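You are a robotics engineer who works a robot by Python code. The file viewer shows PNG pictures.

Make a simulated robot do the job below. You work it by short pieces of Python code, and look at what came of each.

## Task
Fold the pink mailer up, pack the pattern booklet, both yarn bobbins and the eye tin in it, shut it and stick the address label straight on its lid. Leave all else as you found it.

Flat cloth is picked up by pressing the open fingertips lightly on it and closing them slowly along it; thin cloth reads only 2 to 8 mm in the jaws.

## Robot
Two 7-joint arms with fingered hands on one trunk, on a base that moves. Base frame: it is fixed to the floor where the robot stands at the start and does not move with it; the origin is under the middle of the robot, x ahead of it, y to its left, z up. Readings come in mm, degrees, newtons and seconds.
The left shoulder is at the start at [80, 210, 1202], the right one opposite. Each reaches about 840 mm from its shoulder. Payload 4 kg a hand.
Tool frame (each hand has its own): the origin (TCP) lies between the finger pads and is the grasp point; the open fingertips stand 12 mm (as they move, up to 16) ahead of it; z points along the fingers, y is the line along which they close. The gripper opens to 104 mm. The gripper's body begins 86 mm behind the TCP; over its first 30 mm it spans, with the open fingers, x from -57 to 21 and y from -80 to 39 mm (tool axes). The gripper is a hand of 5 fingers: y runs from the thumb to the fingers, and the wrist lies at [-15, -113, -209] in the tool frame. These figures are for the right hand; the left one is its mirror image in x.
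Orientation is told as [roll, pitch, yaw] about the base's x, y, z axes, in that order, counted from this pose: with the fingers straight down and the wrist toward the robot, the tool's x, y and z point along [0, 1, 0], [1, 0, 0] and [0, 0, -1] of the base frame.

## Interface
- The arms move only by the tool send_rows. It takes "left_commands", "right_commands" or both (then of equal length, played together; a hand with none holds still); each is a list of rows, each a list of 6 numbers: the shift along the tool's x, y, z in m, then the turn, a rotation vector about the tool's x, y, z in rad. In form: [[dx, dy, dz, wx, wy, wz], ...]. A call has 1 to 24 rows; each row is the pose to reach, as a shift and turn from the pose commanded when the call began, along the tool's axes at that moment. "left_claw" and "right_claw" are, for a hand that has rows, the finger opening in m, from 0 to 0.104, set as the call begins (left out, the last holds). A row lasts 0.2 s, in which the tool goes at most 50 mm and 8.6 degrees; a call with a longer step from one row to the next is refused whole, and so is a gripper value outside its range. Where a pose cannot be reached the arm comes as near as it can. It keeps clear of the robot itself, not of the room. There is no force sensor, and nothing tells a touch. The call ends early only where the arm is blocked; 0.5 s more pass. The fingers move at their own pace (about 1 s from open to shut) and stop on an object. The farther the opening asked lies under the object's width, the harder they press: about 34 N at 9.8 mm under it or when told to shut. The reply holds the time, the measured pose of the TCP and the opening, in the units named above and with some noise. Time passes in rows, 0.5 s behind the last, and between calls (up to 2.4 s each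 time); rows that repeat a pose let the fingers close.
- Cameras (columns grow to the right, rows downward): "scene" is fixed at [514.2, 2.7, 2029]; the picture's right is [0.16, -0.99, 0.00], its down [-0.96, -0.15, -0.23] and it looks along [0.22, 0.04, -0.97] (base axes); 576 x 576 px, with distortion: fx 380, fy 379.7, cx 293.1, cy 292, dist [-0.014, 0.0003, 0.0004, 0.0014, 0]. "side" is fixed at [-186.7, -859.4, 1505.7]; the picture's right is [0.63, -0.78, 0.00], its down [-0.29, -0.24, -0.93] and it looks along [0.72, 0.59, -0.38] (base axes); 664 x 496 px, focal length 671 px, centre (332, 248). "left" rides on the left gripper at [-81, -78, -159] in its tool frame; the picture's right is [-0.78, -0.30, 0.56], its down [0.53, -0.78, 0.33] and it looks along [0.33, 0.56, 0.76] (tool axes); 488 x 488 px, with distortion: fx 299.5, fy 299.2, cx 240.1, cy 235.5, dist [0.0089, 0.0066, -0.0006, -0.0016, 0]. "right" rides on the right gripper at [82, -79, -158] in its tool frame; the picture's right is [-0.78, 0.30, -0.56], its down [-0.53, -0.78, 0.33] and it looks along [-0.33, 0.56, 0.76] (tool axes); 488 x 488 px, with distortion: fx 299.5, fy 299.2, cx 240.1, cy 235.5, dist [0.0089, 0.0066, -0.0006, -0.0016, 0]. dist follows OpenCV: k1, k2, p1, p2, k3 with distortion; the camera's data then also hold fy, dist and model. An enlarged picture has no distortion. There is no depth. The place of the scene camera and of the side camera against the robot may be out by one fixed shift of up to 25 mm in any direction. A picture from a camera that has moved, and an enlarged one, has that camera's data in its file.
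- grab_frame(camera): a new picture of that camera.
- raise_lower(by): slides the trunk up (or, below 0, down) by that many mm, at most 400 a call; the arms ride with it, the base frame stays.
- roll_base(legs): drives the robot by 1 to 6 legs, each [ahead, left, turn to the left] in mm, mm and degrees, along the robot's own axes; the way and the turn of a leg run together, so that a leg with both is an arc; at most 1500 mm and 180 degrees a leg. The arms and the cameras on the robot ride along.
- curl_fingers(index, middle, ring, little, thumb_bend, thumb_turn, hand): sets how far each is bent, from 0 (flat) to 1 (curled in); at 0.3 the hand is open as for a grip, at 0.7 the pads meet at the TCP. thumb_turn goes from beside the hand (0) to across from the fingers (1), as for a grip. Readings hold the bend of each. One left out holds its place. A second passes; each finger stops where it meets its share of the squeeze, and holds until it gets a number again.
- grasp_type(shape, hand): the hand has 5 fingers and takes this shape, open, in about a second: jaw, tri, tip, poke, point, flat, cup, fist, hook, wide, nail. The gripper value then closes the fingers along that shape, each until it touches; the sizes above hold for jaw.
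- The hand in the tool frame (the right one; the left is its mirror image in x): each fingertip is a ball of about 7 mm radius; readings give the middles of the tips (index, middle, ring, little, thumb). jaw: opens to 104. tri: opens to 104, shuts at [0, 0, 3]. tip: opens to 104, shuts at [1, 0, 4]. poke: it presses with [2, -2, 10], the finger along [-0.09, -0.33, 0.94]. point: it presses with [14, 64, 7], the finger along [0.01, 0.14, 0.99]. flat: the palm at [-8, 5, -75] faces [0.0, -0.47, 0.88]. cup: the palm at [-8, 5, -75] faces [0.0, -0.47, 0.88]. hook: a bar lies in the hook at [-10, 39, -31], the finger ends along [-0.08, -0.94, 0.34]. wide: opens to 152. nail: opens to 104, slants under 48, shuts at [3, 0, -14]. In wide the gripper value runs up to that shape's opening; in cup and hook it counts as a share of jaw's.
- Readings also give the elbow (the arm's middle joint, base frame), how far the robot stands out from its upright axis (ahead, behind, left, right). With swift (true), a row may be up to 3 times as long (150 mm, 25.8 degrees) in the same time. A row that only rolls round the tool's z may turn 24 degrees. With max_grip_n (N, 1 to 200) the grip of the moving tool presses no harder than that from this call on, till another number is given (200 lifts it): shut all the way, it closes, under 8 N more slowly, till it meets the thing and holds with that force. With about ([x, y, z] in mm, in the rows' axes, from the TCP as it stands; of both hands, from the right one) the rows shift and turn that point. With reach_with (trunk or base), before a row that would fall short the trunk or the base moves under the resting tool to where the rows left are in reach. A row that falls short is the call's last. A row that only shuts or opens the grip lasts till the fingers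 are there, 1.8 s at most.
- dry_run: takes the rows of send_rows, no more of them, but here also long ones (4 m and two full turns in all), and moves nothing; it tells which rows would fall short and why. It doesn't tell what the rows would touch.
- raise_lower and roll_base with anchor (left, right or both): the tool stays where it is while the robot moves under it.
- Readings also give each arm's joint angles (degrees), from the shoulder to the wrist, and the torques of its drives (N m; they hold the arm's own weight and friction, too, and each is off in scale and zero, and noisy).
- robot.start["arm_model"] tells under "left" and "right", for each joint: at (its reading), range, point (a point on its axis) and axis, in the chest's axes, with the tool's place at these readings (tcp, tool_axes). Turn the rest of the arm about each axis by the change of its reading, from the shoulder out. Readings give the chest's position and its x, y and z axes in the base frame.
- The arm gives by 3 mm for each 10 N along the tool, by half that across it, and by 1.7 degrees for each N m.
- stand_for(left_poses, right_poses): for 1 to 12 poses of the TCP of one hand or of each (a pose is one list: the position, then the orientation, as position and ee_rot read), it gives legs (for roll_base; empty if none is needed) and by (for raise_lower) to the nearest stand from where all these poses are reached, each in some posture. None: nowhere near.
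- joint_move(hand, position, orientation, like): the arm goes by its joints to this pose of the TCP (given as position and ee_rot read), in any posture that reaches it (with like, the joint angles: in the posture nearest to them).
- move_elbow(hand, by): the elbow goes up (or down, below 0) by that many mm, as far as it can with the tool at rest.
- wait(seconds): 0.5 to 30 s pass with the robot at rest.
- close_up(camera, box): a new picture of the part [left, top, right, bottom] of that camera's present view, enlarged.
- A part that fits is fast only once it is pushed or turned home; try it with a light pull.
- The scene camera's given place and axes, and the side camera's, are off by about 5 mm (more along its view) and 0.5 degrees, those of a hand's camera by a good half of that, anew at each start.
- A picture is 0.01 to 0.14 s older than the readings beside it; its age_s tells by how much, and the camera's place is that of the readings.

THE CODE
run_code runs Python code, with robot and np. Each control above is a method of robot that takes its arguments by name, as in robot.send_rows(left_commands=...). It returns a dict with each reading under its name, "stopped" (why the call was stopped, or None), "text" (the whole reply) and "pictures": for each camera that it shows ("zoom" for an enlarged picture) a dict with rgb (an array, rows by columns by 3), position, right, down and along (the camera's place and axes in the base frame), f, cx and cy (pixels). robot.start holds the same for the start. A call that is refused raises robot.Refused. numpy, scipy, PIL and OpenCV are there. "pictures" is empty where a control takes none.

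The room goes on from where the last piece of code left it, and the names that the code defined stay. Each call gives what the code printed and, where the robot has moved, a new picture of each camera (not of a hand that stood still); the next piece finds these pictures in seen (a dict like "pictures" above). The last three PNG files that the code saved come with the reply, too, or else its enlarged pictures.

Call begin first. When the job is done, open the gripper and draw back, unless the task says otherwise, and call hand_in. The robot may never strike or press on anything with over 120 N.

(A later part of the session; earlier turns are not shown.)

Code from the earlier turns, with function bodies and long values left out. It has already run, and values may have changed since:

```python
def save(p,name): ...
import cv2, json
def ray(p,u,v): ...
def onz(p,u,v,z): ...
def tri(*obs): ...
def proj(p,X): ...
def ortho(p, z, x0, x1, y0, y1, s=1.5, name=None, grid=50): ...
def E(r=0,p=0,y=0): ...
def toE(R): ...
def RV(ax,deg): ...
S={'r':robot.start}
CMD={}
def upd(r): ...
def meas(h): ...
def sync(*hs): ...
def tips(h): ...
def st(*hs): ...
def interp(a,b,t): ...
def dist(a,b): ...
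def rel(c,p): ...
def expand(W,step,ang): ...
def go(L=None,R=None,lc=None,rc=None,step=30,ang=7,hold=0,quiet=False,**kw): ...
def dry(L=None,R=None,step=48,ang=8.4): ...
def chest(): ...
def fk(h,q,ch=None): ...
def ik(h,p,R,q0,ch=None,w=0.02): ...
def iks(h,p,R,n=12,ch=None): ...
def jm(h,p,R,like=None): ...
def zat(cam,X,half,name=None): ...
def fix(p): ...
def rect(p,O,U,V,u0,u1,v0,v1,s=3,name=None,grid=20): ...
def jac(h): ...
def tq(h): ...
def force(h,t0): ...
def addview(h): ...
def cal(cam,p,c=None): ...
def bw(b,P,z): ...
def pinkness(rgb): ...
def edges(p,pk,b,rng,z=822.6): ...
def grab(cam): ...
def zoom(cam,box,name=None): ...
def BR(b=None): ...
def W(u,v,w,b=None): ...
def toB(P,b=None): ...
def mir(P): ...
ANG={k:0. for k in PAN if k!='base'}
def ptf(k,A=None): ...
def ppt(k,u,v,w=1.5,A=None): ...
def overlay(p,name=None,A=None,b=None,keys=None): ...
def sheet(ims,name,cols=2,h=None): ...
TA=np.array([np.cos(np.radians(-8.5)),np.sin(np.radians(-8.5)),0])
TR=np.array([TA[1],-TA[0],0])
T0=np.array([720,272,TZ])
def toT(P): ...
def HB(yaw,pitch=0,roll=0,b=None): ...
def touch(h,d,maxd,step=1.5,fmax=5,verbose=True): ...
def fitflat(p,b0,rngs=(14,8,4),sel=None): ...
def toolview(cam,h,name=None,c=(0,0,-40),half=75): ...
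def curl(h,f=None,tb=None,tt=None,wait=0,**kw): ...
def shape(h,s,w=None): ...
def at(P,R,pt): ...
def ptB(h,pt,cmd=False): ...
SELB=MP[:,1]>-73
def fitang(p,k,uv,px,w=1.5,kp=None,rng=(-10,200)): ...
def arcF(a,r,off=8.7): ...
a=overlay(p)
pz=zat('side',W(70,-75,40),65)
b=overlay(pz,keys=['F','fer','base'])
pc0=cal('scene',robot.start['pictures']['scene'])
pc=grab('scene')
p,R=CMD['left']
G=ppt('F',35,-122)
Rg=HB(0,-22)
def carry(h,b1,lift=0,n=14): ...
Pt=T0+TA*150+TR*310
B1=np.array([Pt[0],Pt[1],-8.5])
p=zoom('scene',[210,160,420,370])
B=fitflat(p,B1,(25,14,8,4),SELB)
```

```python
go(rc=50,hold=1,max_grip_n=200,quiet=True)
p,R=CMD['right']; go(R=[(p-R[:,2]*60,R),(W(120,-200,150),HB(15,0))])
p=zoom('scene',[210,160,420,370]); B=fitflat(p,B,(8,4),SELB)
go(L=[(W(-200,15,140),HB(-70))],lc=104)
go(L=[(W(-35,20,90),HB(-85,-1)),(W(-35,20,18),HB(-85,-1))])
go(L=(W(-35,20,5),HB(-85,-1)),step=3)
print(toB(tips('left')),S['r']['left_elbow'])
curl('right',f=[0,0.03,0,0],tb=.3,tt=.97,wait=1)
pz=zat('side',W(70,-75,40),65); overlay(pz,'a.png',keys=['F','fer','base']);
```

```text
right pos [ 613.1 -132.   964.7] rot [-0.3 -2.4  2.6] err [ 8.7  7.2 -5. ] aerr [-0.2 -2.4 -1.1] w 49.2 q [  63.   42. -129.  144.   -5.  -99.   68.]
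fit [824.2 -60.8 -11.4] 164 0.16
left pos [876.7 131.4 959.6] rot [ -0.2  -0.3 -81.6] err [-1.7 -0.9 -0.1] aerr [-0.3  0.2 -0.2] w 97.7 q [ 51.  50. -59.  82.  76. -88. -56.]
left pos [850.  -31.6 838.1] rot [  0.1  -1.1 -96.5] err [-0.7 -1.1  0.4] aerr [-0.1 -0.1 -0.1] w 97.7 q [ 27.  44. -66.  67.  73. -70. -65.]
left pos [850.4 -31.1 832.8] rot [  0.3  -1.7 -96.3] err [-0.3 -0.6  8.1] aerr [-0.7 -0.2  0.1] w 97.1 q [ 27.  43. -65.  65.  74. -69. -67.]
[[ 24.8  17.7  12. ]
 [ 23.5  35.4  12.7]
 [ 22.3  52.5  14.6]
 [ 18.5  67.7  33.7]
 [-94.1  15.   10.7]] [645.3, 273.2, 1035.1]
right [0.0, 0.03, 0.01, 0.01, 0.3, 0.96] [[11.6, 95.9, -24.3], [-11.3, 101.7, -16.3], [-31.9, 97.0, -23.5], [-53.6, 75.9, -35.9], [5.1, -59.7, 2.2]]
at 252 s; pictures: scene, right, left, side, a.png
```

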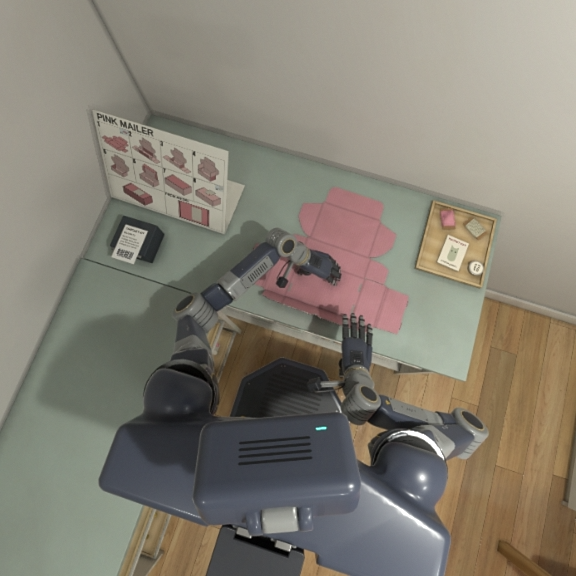

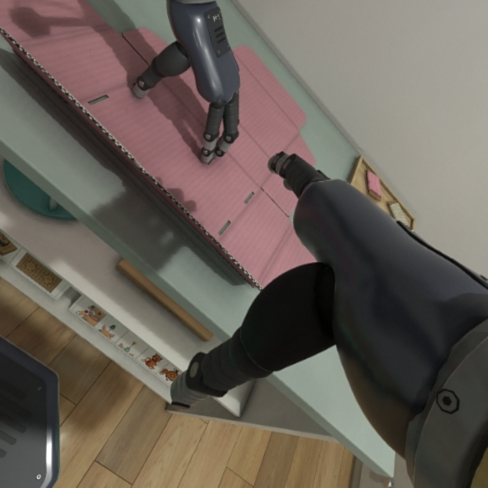

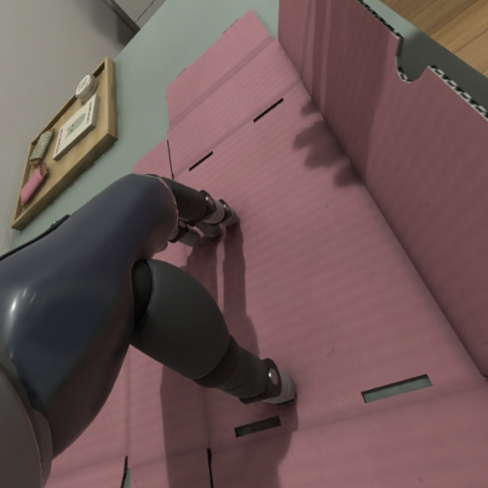

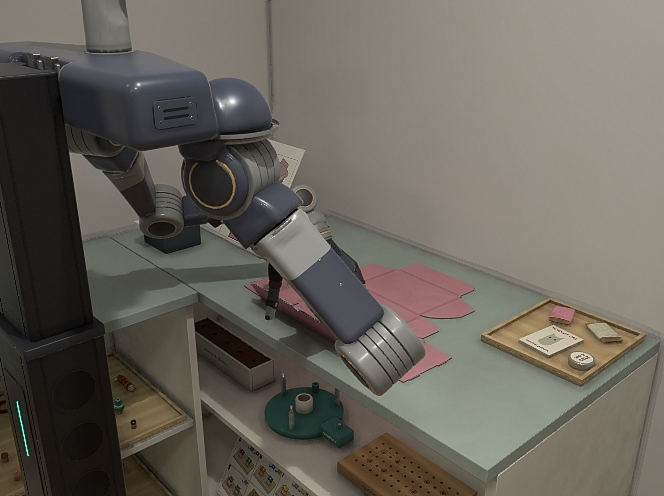

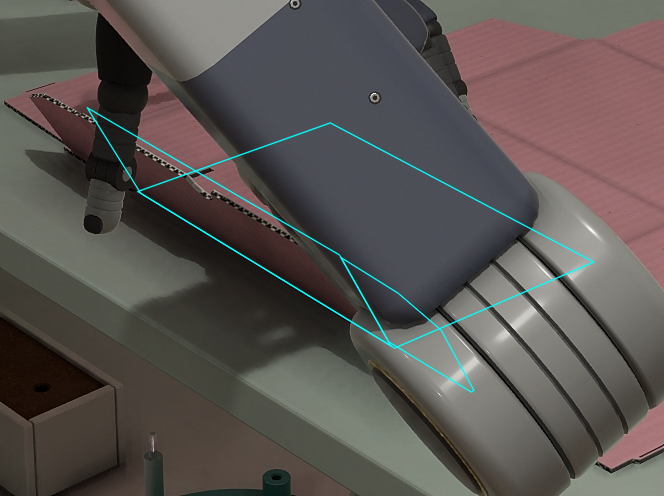

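```python
sync('right')
go(L=(W(-35,20,19),HB(-85,-1)),step=5,quiet=True)
r=upd(robot.raise_lower(by=80,anchor='left')); sync(); print(r['stopped'],r['chest position'])
MT=np.array([-11.3,101.7,-16.3])
Rp=HB(10,12)
path=[at(W(60,-150,90),Rp,MT),at(W(35,-140,40),Rp,MT)]+[at(W(35,*arcF(a,56)),Rp,MT) for a in (45,70,90,110,135)]
_=dry(R=path)
for P in path: q,e,mg=ik('right',*P,np.array(S['r']['right_joint angles'])); print(q.round(),round(e,1),round(mg))
```

```text
None [355.6, -0.7, 1340.7]
every row is in reach
right fingertips at the last pose, as now bent (base frame): [[775.0, -65.0, 877.0], [779.0, -88.0, 868.0], [775.0, -109.0, 877.0], [757.0, -129.0, 893.0], [618.0, -67.0, 885.0]]
[  28.   51. -134.  122.   10.  -91.  108.] 0.0 13
[  30.   42. -133.  110.    5.  -85.  102.] 0.0 14
[  34.   40. -130.  108.    5.  -82.   95.] 0.0 17
[  37.   40. -126.  109.    6.  -83.   89.] 0.0 21
[  39.   38. -122.  109.    7.  -83.   82.] 0.0 25
[  42.   35. -118.  107.    6.  -82.   75.] 0.0 29
[  46.   29. -113.  102.    4.  -79.   65.] 0.0 34
at 256 s; pictures: scene, right, left, side
```

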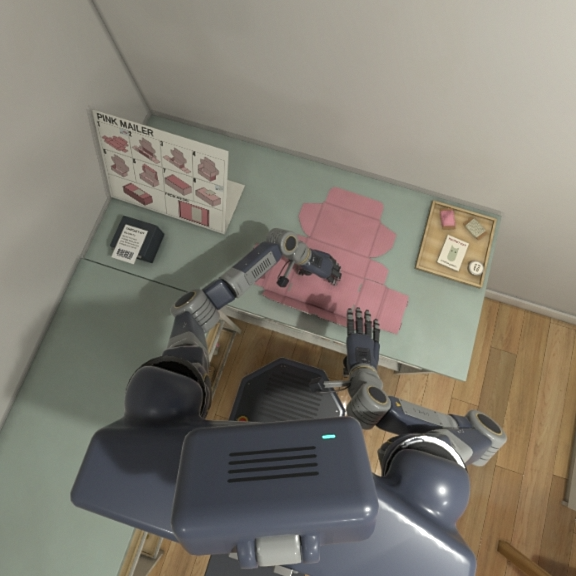

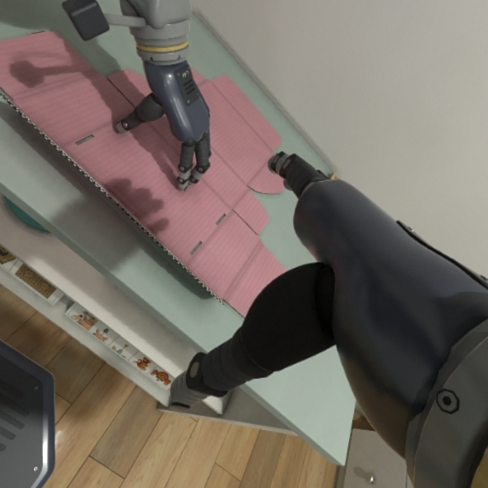

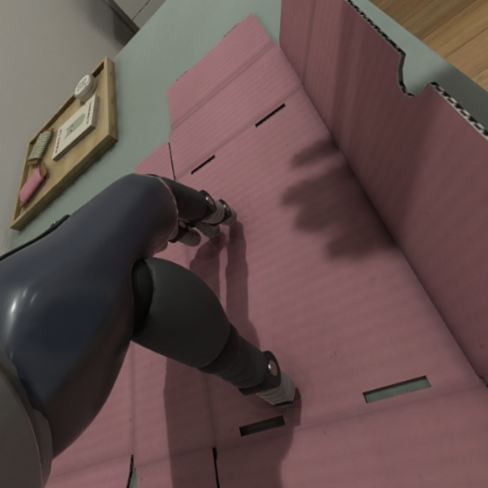

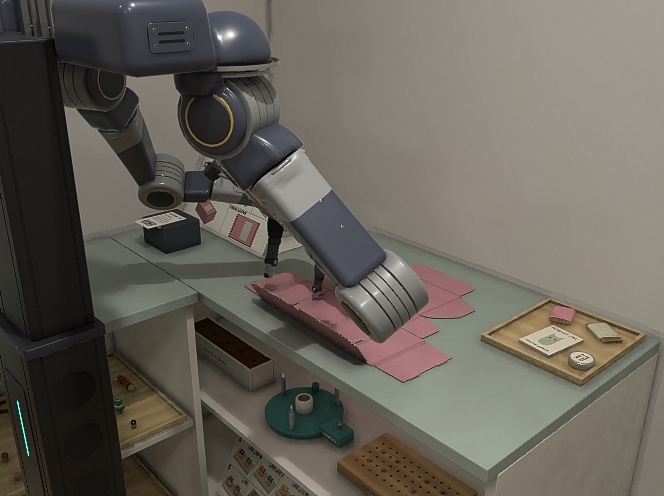

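```python
pl=grab('left'); fitang(pl,'F',(12,-146.5),(401,53),w=3); fitang(pl,'F',(-12,-146.5),(431,84),w=3)
go(L=(W(-35,20,5),HB(-85,-1)),step=4)
go(R=[at(W(70,-160,110),Rp,MT),at(W(42,-150,32),Rp,MT)])
go(R=[at(W(42,*arcF(a,55)),Rp,MT) for a in list(range(45,131,5))+[133]],hold=3)
ANG['F']=133; ims=[overlay(grab('left'),keys=['F','base'])]
go(R=[at(W(42,*arcF(a,57)),Rp,MT) for a in range(125,69,-8)]+[at(W(60,-135,90),Rp,MT)])
ANG['F']=90; pl=grab('left'); ims.append(overlay(pl,keys=['F','base']))
p=zoom('scene',[230,190,410,370]); B=fitflat(p,B,(10,6,4),SELB); ims.append(overlay(p))
sheet(ims,'a.png',3)
```

```text
F 57.0 res 3.3
F 57.0 res 4.8
left pos [851.8 -31.2 832.3] rot [  0.2  -1.7 -96.4] err [ 1.1 -0.7  7.6] aerr [-0.7 -0.1 -0. ] w 100.4 q [ 22.  40. -64.  50.  77. -61. -79.]
right pos [564.9 -58.3 857.7] rot [-0.1 12.2 -1.3] err [-1.4  0.4  0.8] aerr [-0.1  0.2  0.1] w 143.5 q [  51.   31. -142.  110.   -6.  -84.   89.]
right pos [672.7 -80.3 875.9] rot [ 0.  11.4 -1.3] err [-0.7 -0.1  3.3] aerr [-0.  -0.6  0.1] w 143.5 q [  46.   33. -117.  104.    5.  -79.   70.]
right pos [575.7 -78.  916.6] rot [ 0.  12.1 -1.6] err [-1.8  1.3  1.7] aerr [ 0.   0.1 -0.2] w 143.4 q [  53.   35. -137.  122.   -1.  -92.   83.]
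fit [827.2 -63.3 -10.1] 114 0.16
at 267 s; pictures: scene, right, left, side, a.png
```

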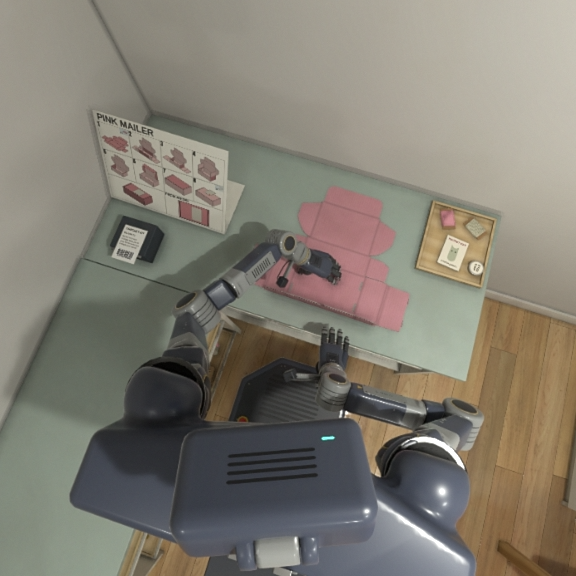

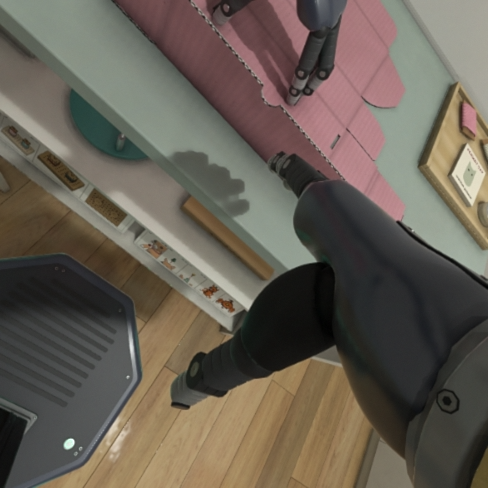

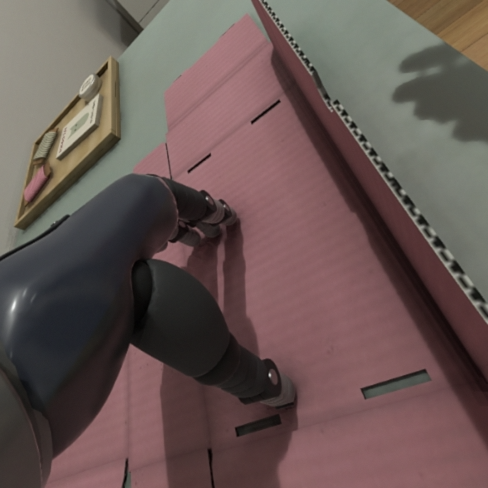

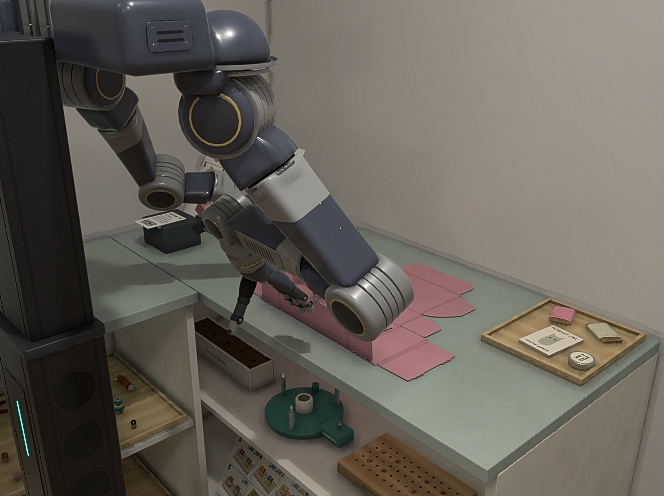

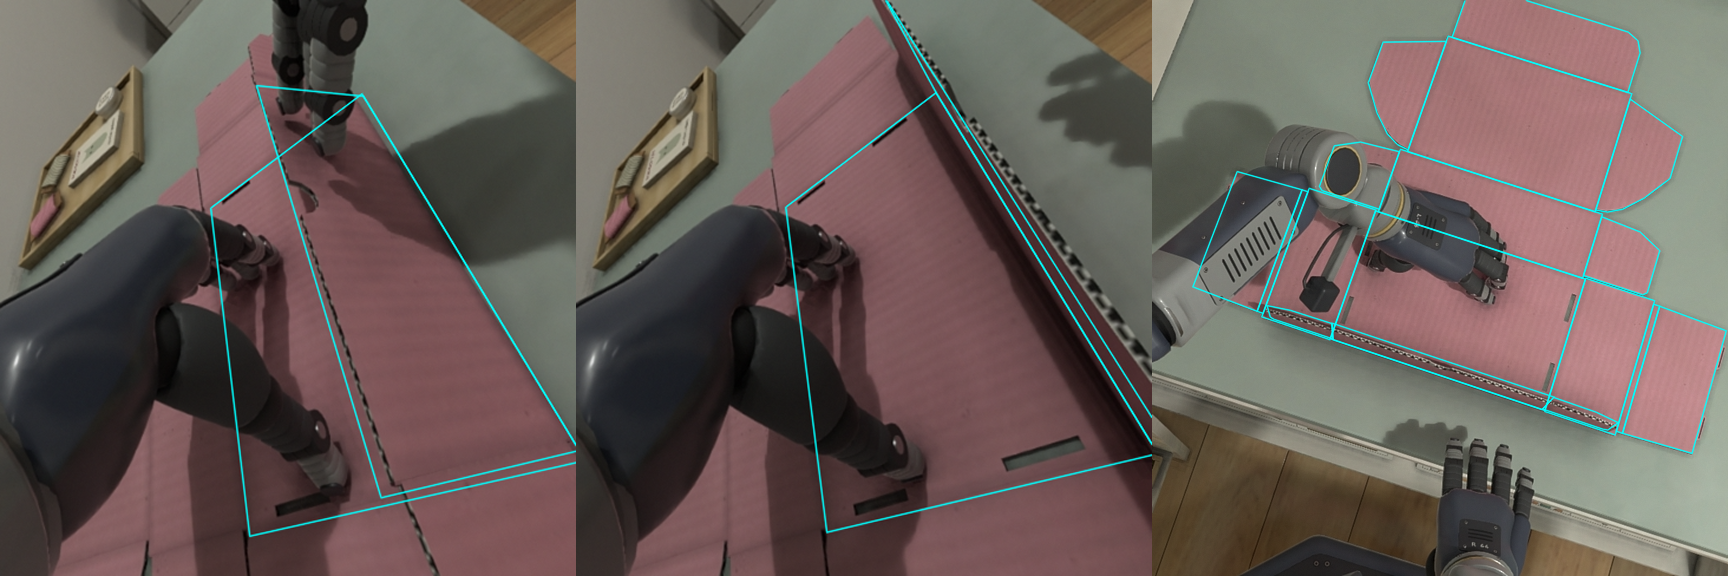

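```python
def linang(p,k,P1,P2,px,w=1.5,kp=None,rng=(-20,200)):
    # angle of hinge k so that the edge P1-P2 of panel kp passes through pixel px
    out=[]
    for a in np.arange(*rng,.5):
        A={**ANG,k:a}; Q=np.array([W(*ppt(kp or k,*(np.array(P1)+(np.array(P2)-P1)*t),w,A)) for t in np.linspace(0,1,200)])
        out.append((np.linalg.norm(proj(p,Q).T-px,axis=1).min(),a))
    o=min(out); ANG[k]=o[1]; print(k,o[1],round(o[0],1)); return o[1]
linang(pl,'F',(-170,-146.5),(110,-146.5),(425,230),rng=(60,120))
go(R=[at(W(42,*arcF(75,57)),Rp,MT)]+[at(W(42,*arcF(a,56)),Rp,MT) for a in list(range(80,141,6))+[142]],hold=3)
ANG['F']=137; ims=[overlay(grab('left'),keys=['F','base'])]
go(R=[at(W(42,*arcF(a,57)),Rp,MT) for a in range(133,75,-8)]+[at(W(60,-125,90),Rp,MT)])
ANG['F']=90; pl=grab('left'); ims.append(overlay(pl,keys=['F','base']))
upd(robot.wait(seconds=20)); pl=grab('left'); ims.append(overlay(pl,keys=['F','base']))
sheet(ims,'a.png',3)
```

```text
F 85.5 1.4
right pos [682.3 -85.  870.8] rot [-0.1 11.4 -1.6] err [-2.4  0.1  3.1] aerr [-0.1 -0.6 -0.2] w 143.4 q [  46.   34. -116.  103.    6.  -77.   69.]
right pos [591.1 -86.3 916.1] rot [-0.1 12.  -1.4] err [0.  0.3 1.2] aerr [-0.1  0.  -0. ] w 143.4 q [  54.   36. -134.  121.    1.  -90.   80.]
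at 297 s; pictures: scene, right, left, side, a.png
```

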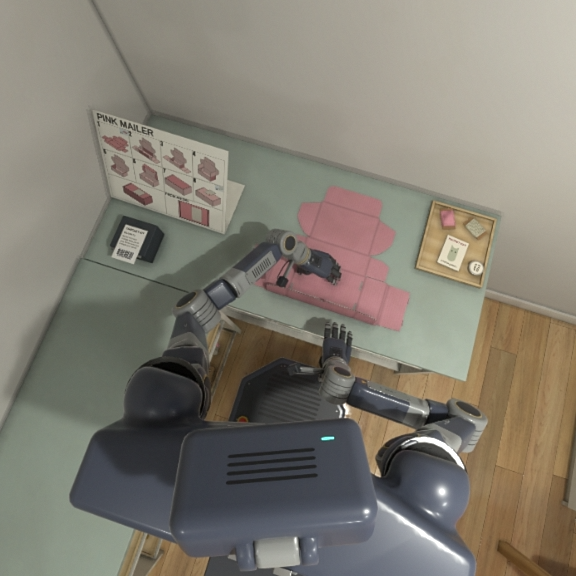

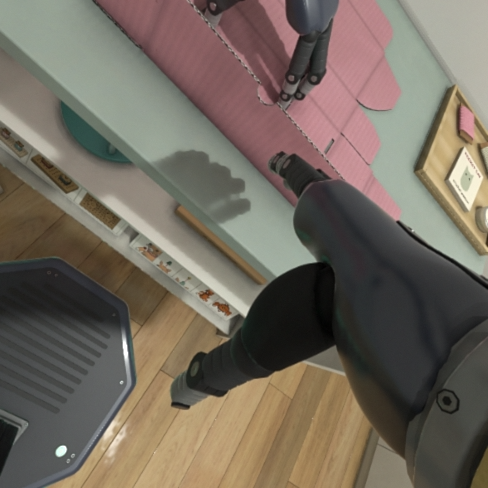

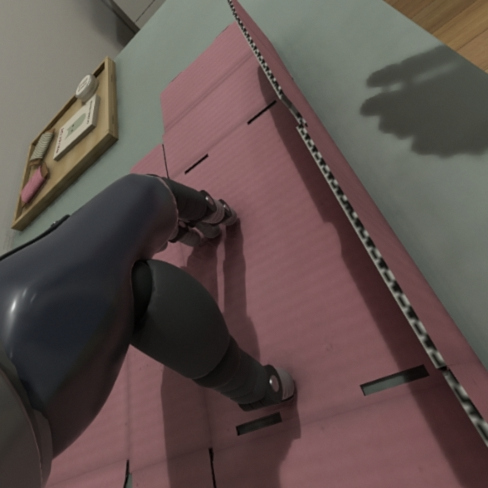

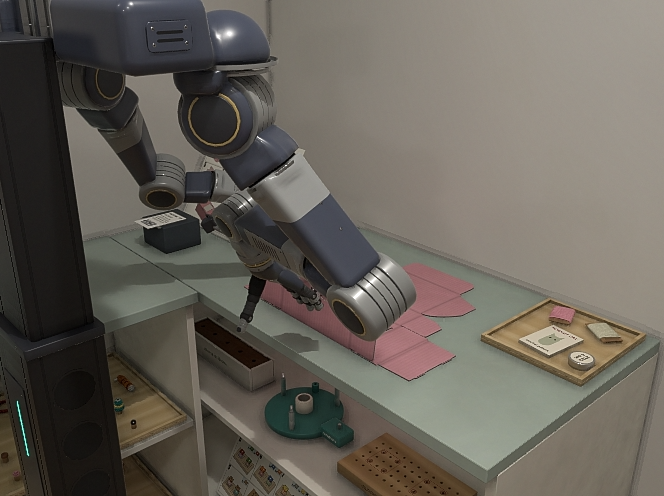

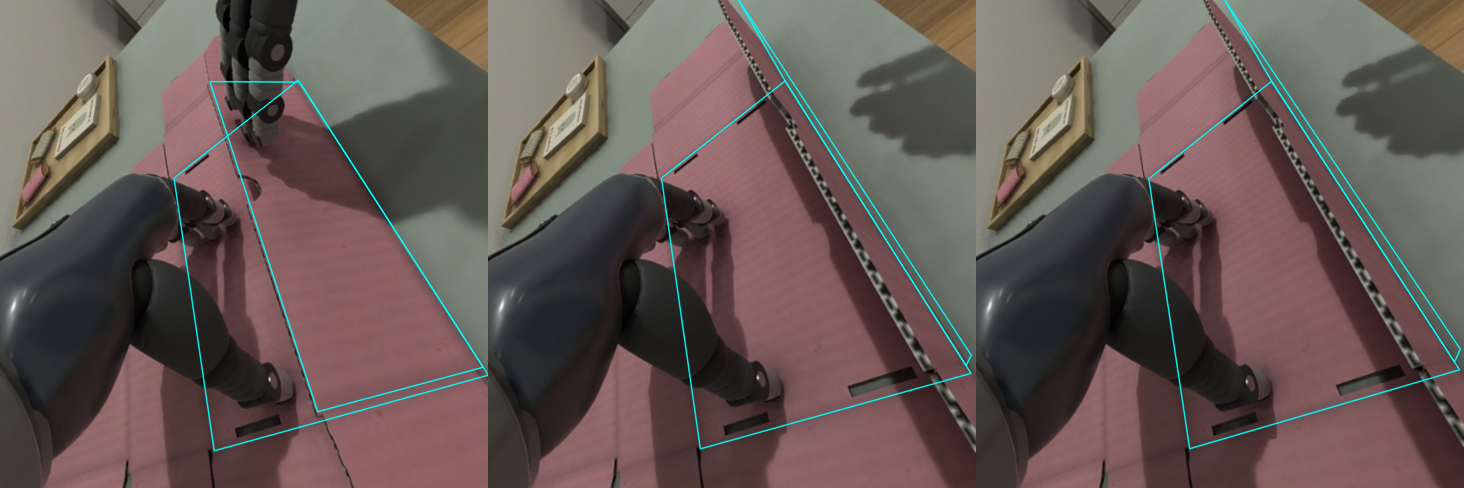

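```python
go(R=[at(W(120,-130,130),HB(25,10),MT),at(W(230,-40,140),HB(50,5),MT)])
p,R=CMD['left']; go(L=[(p+[0,0,130],R)])
p=zoom('scene',[230,190,410,370]); B=fitflat(p,B,(10,6,4),SELB); ANG['F']=95
go(L=[(W(-60,-60,170),HB(-10,5))],lc=50)
r=upd(robot.raise_lower(by=-60)); sync(); print(r['chest position'],r['left_elbow'],r['right_elbow'])
G=ppt('F',-20,-117); Rg=HB(0,5)
def hinge(P,h0,ax,deg):
    Rr=RV(BR()@np.array(ax,float),deg); c=W(*h0); return (c+Rr@(P[0]-c),Rr@P[1])
def chk(h,path,ch=None):
    q=np.array(S['r'][h+'_joint angles'],float)
    for P in path:
        q,e,mg=ik(h,*P,q,ch); print(h,q.round(),'e',round(e,1),'mg',round(mg),'elbow',toB(fk(h,q,ch)[2][3]).round())
P0=(W(*G)-40*TA,Rg)
chk('left',[(W(*G),Rg),P0,hinge(P0,(0,-112,0),(1,0,0),25),hinge(P0,(0,-112,0),(1,0,0),45)])
chk('right',[at(W(85,150,20),HB(70,-5),MT),at(W(85,50,60),HB(90,0),MT)])
```

```text
right pos [ 645.  -314.7  953. ] rot [ 0.1  5.7 35.7] err [-16.2  25.1   0.7] aerr [-0.4  0.6 -4.2] w 143.4 q [  68.  102. -147.  114.   33.   -3.   46.]
left pos [850.7 -30.9 956.3] rot [ -0.1  -1.1 -96.5] err [-0.  -0.4  1.6] aerr [-0.1  0.1 -0.1] w 97.7 q [ 28.  46. -64.  71.  73. -74. -61.]
fit [827.9 -63.7  -9.8] 115 0.18
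left pos [778.3   6.3 989.1] rot [  0.    4.9 -19.8] err [-0.7  0.6 -0.6] aerr [-0.  -0.1  0. ] w 49.3 q [ 39.  19. -73. 112.   5. -88.  28.]
[354.5, -1.8, 1281.1] [535.4, 260.9, 998.0] [463.2, -504.8, 1358.9]
left [ 13.   7. -52. 101. -13. -80.  37.] e 0.0 mg 35 elbow [-213. -383.  163.]
left [ 10.  -2. -48. 107. -20. -80.  35.] e 0.0 mg 35 elbow [-201. -432.  163.]
left [-18. -22. -28. 108. -58. -51.  62.] e 0.0 mg 39 elbow [-237. -527.  191.]
left [-43. -24. -19.  95. -93. -59. 103.] e 0.0 mg 42 elbow [-289. -504.  196.]
right [ 35.  59. -92.  43. -65.  50.  98.] e 0.0 mg 41 elbow [ 388. -191.  306.]
right [ 44.  60. -88.  60. -80.  68.  99.] e 0.0 mg 47 elbow [ 420. -216.  311.]
at 308 s; pictures: scene, right, left, side, 332_zoom.png
```

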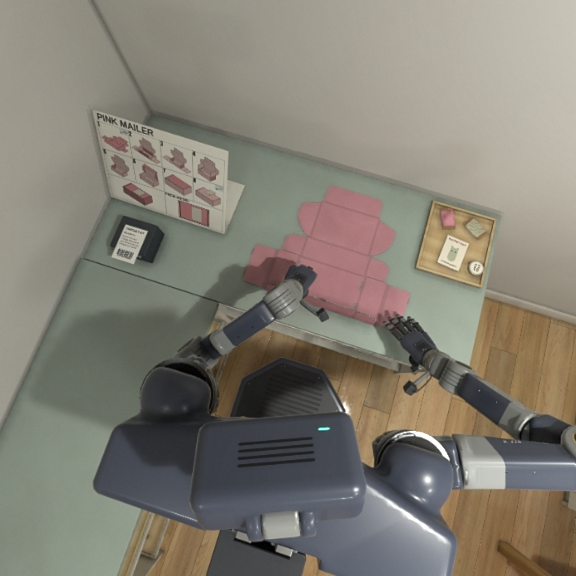

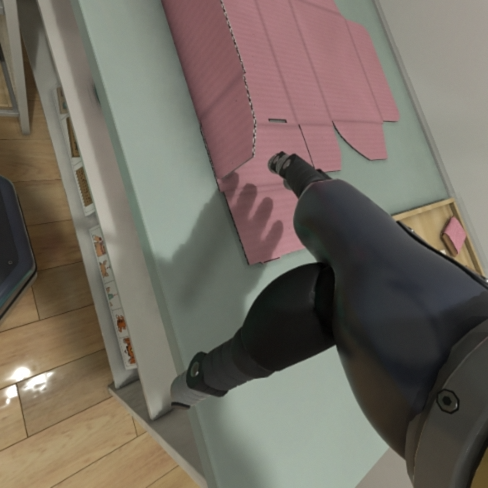

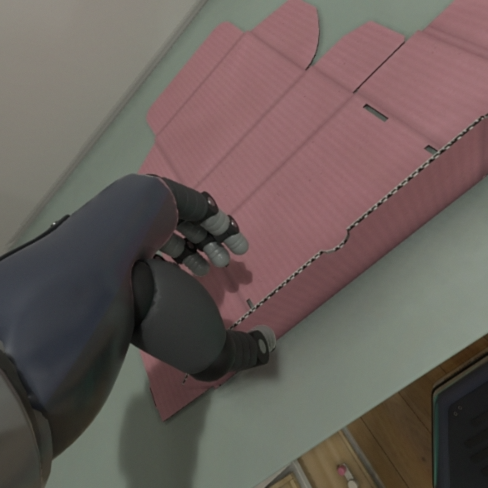

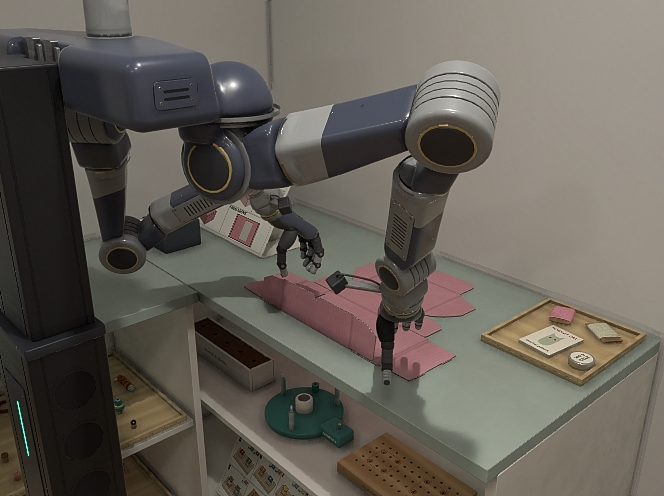

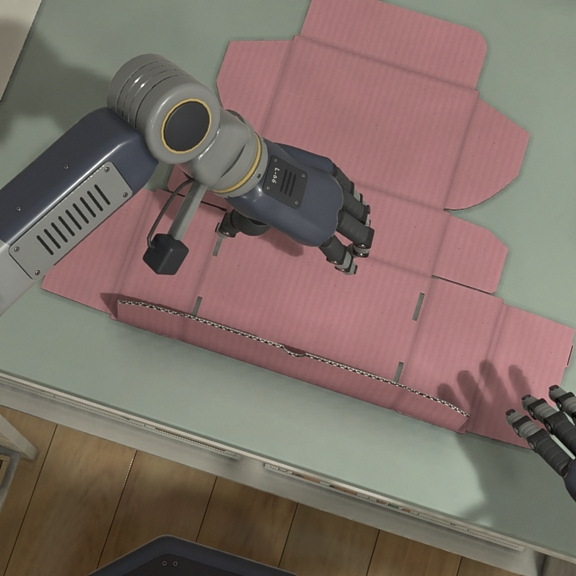

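```python
def elb(h,by):
    r=upd(robot.move_elbow(hand=h,by=by)); print(h,'elbow',toB(r[h+'_elbow']).round(),np.round(r[h+'_joint angles']),r['stopped'])
elb('right',-230); elb('left',90)
curl('right',f=[0,0.03,0,0],tb=.1,tt=0,wait=1.5)
go(R=at(W(250,30,120),HB(50,0),MT))
go(L=[(W(*G)-Rg[:,2]*60,Rg),(W(*G),Rg)])
go(lc=0,hold=3,max_grip_n=25); print(S['r']['left_fingertips'])
Pt=T0+TA*115+TR*300; B1=np.array([Pt[0],Pt[1],-9.8])
go(L=carry('left',B1,0,6))
p=zoom('scene',[220,180,420,380]); B=fitflat(p,B1,(14,8,4),SELB); overlay(p,'a.png'); print(toT(W(0,0,0)),S['r']['left_elbow'],S['r']['right_elbow'])
```

```text
right elbow [ 478. -461.  315.] [ 103.   59. -114.  114.   66.  -56.  -29.] None
left elbow [-368. -259.  264.] [ 44.  49. -97. 112.  22. -81.  56.] None
right [0.0, 0.03, 0.0, 0.0, 0.17, 0.0] [[11.6, 95.9, -24.3], [-10.2, 101.6, -16.3], [-33.4, 98.4, -24.0], [-53.6, 75.9, -35.9], [107.8, -40.6, -84.6]]
right pos [ 728.7 -373.4  922.8] rot [ 0.3 -0.1 40.2] err [-1.1 -1.3 -0.6] aerr [0.3 0.1 0. ] w 164.2 q [ 88.  63. -98.  95.  89. -57. -47.]
left pos [763.5 -33.  865.5] rot [-0.1  5.1 -9.8] err [-0.7 -0.5  0.4] aerr [-0.1  0.1  0. ] w 49.3 q [  33.   40. -100.  102.    9.  -82.   72.]
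left pos [763.6 -33.  865.2] rot [-0.1  5.1 -9.8] err [-0.6 -0.5  0.1] aerr [-0.1  0.1  0. ] w 0.0 q [  33.   40. -100.  101.    9.  -82.   72.]
[[-7.5, 3.0, 5.0], [6.7, 1.8, 4.7], [28.5, 1.1, 0.5], [42.4, 1.7, -11.3], [-2.2, -8.4, 1.3]]
left pos [725.1 -11.5 865.5] rot [-0.2  5.1 -9.7] err [-0.7 -0.9  0.4] aerr [-0.2  0.1  0.1] w 0.0 q [  43.   38. -110.  110.    5.  -84.   74.]
fit [788.5 -36.9  -3.9] 152 0.25
[295.3 113.4   0. ] [610.7, 318.4, 1052.6] [352.3, -485.1, 1150.2]
at 323 s; pictures: scene, right, left, side, a.png
```

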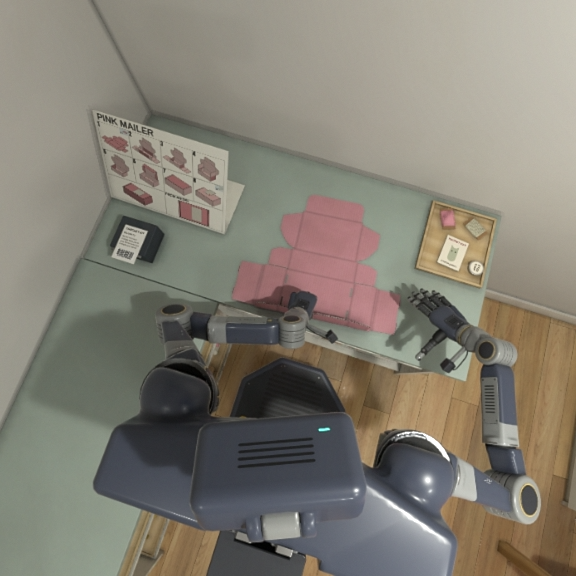

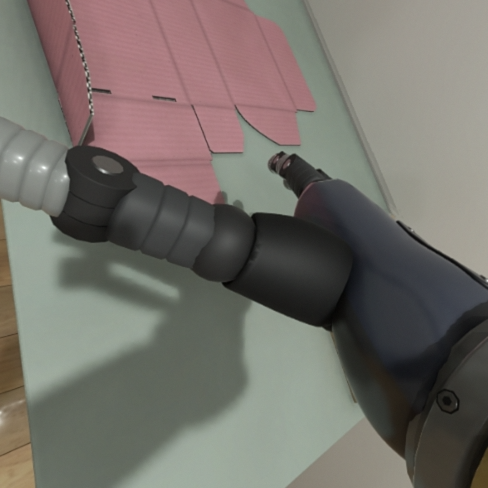

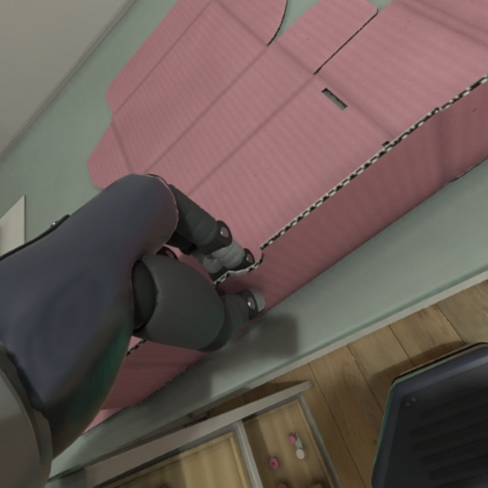

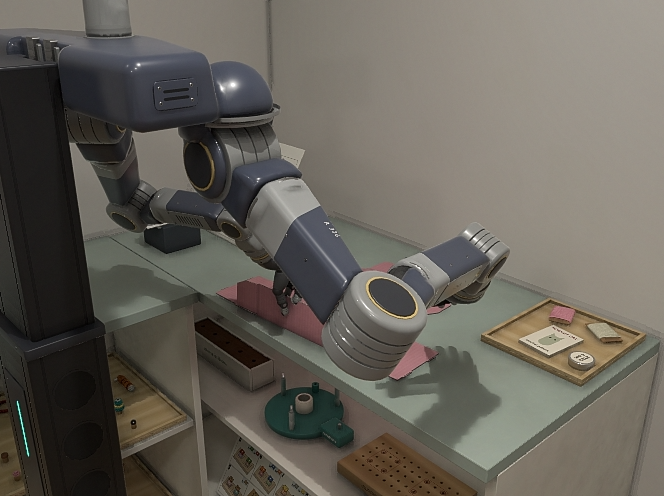

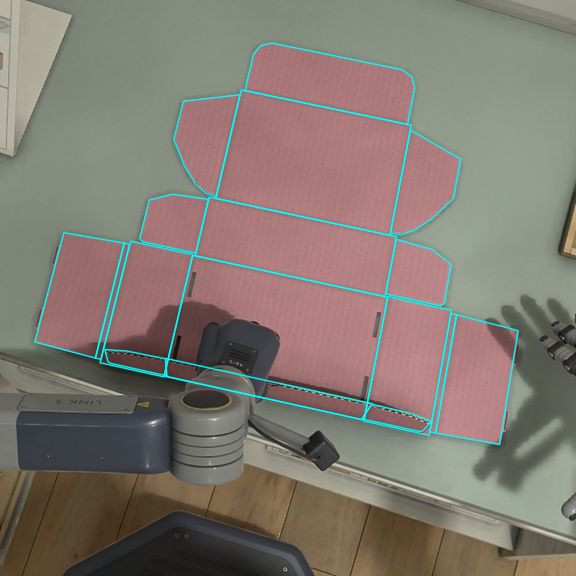

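```python
p,R=CMD['left']; go(L=(p,RV([0,0,1],-8)@R),ang=1.5)
p=zoom('scene',[220,180,420,380]); B=fitflat(p,B+[0,-10,-8],(14,8,4),SELB); print(toT(W(0,0,0)))
PL0=CMD['left']
ims=[]
for a0,a1 in ((0,20),(20,32)):
    go(L=[hinge(PL0,(0,-72,1.5),(1,0,0),a) for a in np.linspace(a0,a1,8)[1:]])
    ims.append(overlay(zat('right',W(100,150,20),110)))
sheet(ims,'a.png'); print(S['r']['left_elbow'])
```

```text
left pos [724.7 -10.7 866.3] rot [ -0.1   5.  -17.6] err [-1.1 -0.1  1.2] aerr [-0.1  0.   0.2] w 0.0 q [  44.   42. -113.  110.    9.  -78.   69.]
fit [786.9 -37.8  -5.8] 134 0.21
[296.5 112.    0. ]
left pos [710.5  -9.  865.6] rot [  4.3 -14.2 -18.1] err [0.2 0.  0.2] aerr [0.2 0.3 0.1] w 0.0 q [  48.   40. -135.  113.  -25.  -82.   87.]
left pos [701.1  -7.9 865.1] rot [  6.8 -26.2 -19.1] err [-0.2  0.2  2.2] aerr [-0.2  0.1 -0.1] w 0.0 q [  47.   38. -145.  108.  -42.  -88.   97.]
[611.2, 325.2, 1057.8]
at 328 s; pictures: scene, left, side, a.png
```

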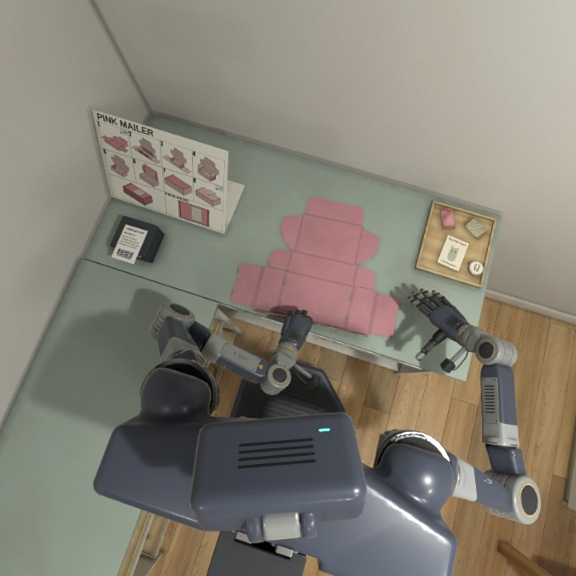

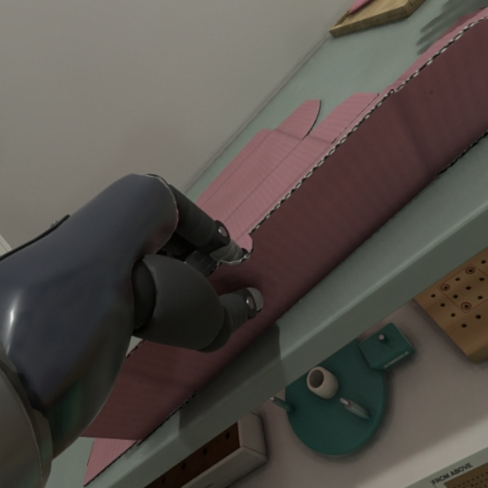

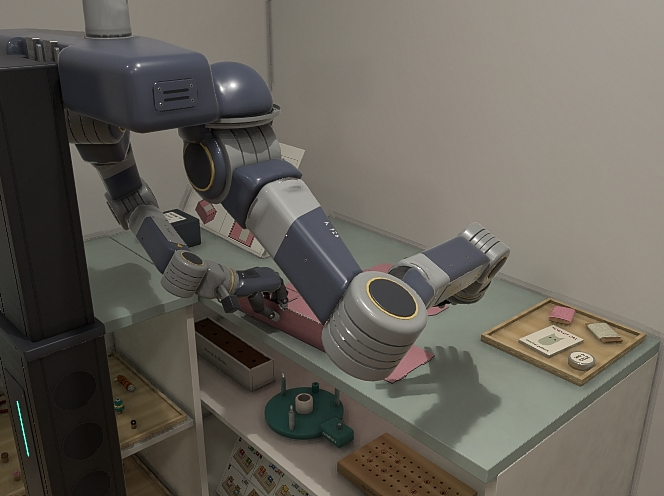

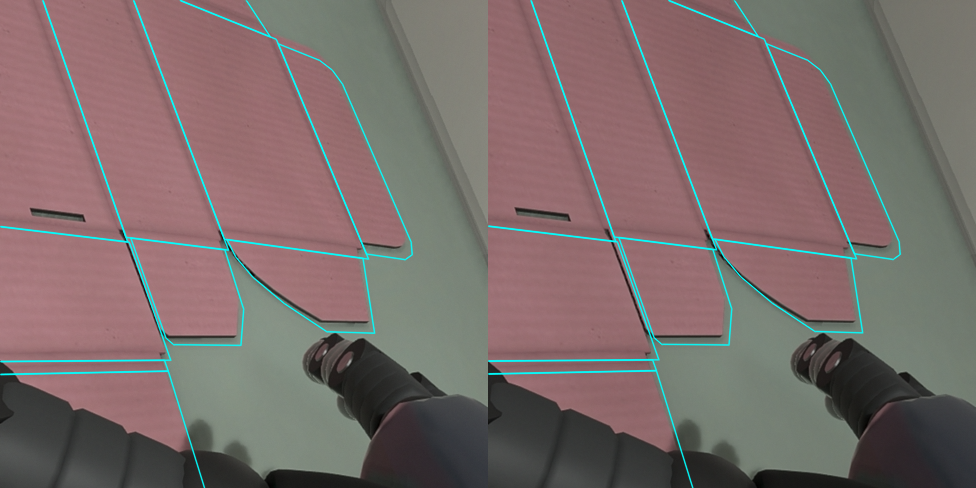

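```python
go(L=[hinge(PL0,(0,-72,1.5),(1,0,0),a) for a in np.linspace(32,0,8)[1:]])
ims=[]
for dz,dp in ((50,6),(100,12)):
    go(L=(PL0[0]+[0,0,dz]+BR()@[0,dz*.15,0],RV(BR()[:,0],-dp)@PL0[1]),step=10)
    ims.append(overlay(zat('right',W(100,120,40),150)))
sheet(ims,'a.png'); print(S['r']['left_elbow'])
```

```text
left pos [724.3 -10.1 865.4] rot [  0.1   4.9 -17.6] err [-1.5  0.5  0.3] aerr [ 0.1 -0.1  0.2] w 0.0 q [  45.   42. -113.  110.    8.  -78.   69.]
left pos [733.4 -12.7 915.1] rot [ -1.2  10.8 -18.1] err [ 0.2 -1.3 -0. ] aerr [ 0.  -0.1 -0.1] w 0.0 q [ 39.  45. -97. 113.  23. -88.  62.]
left pos [739.3 -14.  964. ] rot [ -2.8  16.7 -18.3] err [-1.4 -1.9 -1.1] aerr [-0.2  0.   0.1] w 0.0 q [ 32.  51. -83. 112.  37. -96.  59.]
[666.1, 303.9, 1090.2]
at 334 s; pictures: scene, left, side, a.png
```

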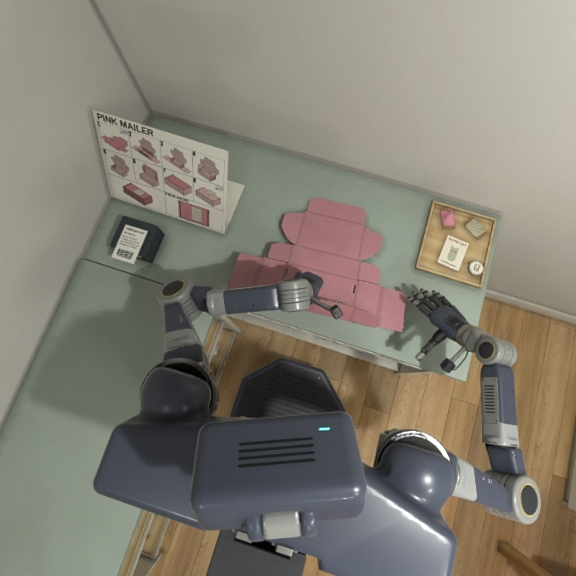

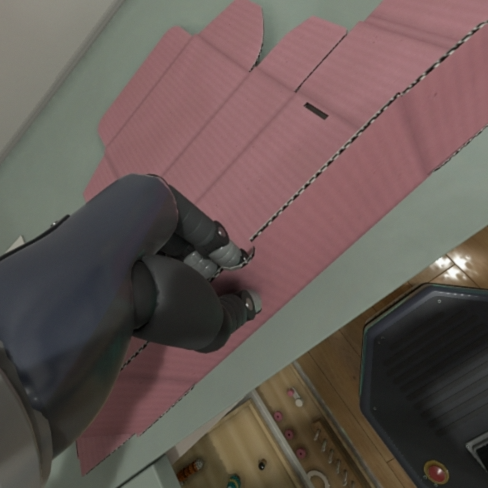

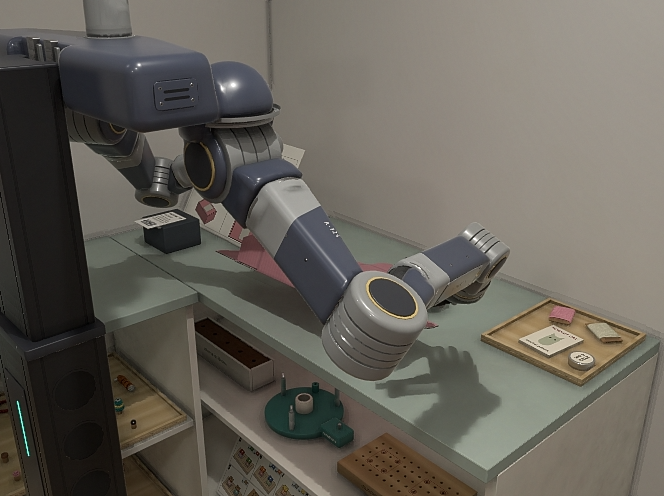

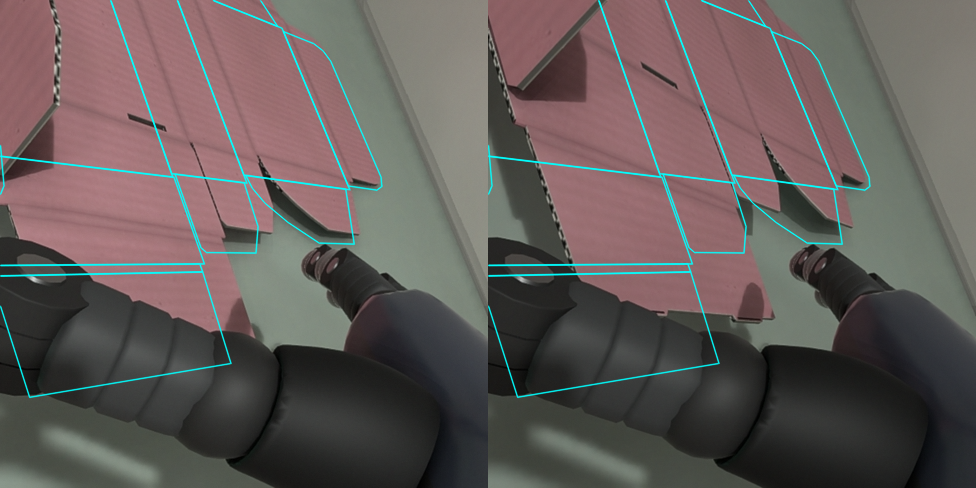

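```python
pa=zoom('scene',[320,210,420,310],'a.png'); pb=zoom('right',[170,70,330,230],'b.png')
```

```text
at 334 s; pictures: a.png, b.png
```

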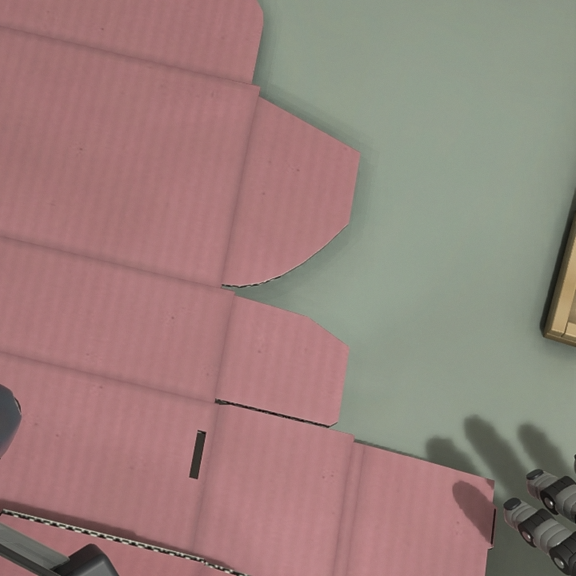

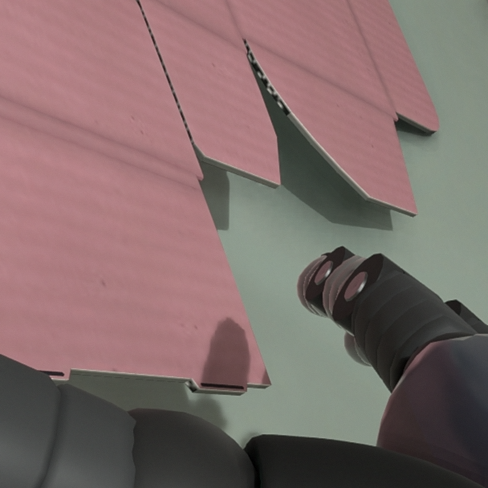

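```python
for n,a,b in [('wing far',(360,153),(416,211)),('wing near',(349,225),(368,194)),('ear',(350,347),(279,183)),('side',(494,480),(270,383)),('lidhinge',(224,285),(244,38)),('tuckcorner',(259,88),(398,117))]:
    X,e=tri((pa,*a),(pb,*b)); print(n,toB(X),e)
print(B,toB(tips('right')))
```

```text
wing far [162.4 247.6  25.1] [0.7, 0.7]
wing near [163.5 198.9  36.5] [0.4, 0.4]
ear [175.4 122.8  54. ] [0.6, 0.6]
side [261.8  64.7  69.2] [0.5, 0.5]
lidhinge [101.7 142.1  48.8] [0.5, 0.5]
tuckcorner [ 99.4 275.7  18.6] [0.2, 0.2]
[786.9 -37.8  -5.8] [[ 260.7   34.5  128.8]
 [ 271.8   54.2  120.7]
 [ 290.2   68.6  128.3]
 [ 320.5   67.5  140.1]
 [ 294.4 -131.1  191.9]]
at 334 s; pictures: none, as the robot has not moved
```

```python
go(R=at(W(290,110,150),HB(65,8),MT))
r=upd(robot.raise_lower(by=-60,anchor='both')); print(r['stopped'],r['chest position'],r['left_elbow'],r['right_elbow']); sync('right'); st()
Rs=HB(78,9)
path=[at(W(215,165,80),Rs,MT),at(W(190,168,12),Rs,MT),at(W(100,180,11),Rs,MT)]
chk('right',path); _=dry(R=path)
```

```text
right pos [ 804.  -421.1  968.6] rot [ 0.3  7.8 58.9] err [-0.5 -1.   0.9] aerr [ 0.3  0.2 -0.3] w 165.7 q [ 64.  74. -87.  69. 101. -75. -67.]
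None [354.8, -2.6, 1225.0] [693.4, 294.8, 1060.9] [470.5, -506.8, 1175.9]
left pos [740.2 -11.8 966.5] rot [ -2.6  16.8 -18.2] err [-0.5  0.3  1.4] aerr [0.  0.1 0.1] w 0.0 q [  27.   58.  -74.  114.   46. -104.   62.]
right pos [ 803.5 -420.8  968.7] rot [ 0.2  7.9 58.9] err [0. 0. 0.] aerr [0. 0. 0.] w 165.7 q [ 64.  81. -84.  72. 105. -79. -63.]
right [ 40.  72. -74.  47.  93. -82. -78.] e 0.0 mg 33 elbow [ 427. -168.  304.]
right [ 34.  64. -70.  42.  86. -77. -81.] e 0.0 mg 38 elbow [ 398. -164.  264.]
right [ 25.  62. -68.  44.  82. -73. -71.] e 0.0 mg 42 elbow [ 361. -143.  257.]
every row is in reach
right fingertips at the last pose, as now bent (base frame): [[931.0, -152.0, 838.0], [953.0, -154.0, 829.0], [974.0, -163.0, 838.0], [987.0, -188.0, 853.0], [801.0, -244.0, 922.0]]
at 337 s; pictures: scene, right, side
```

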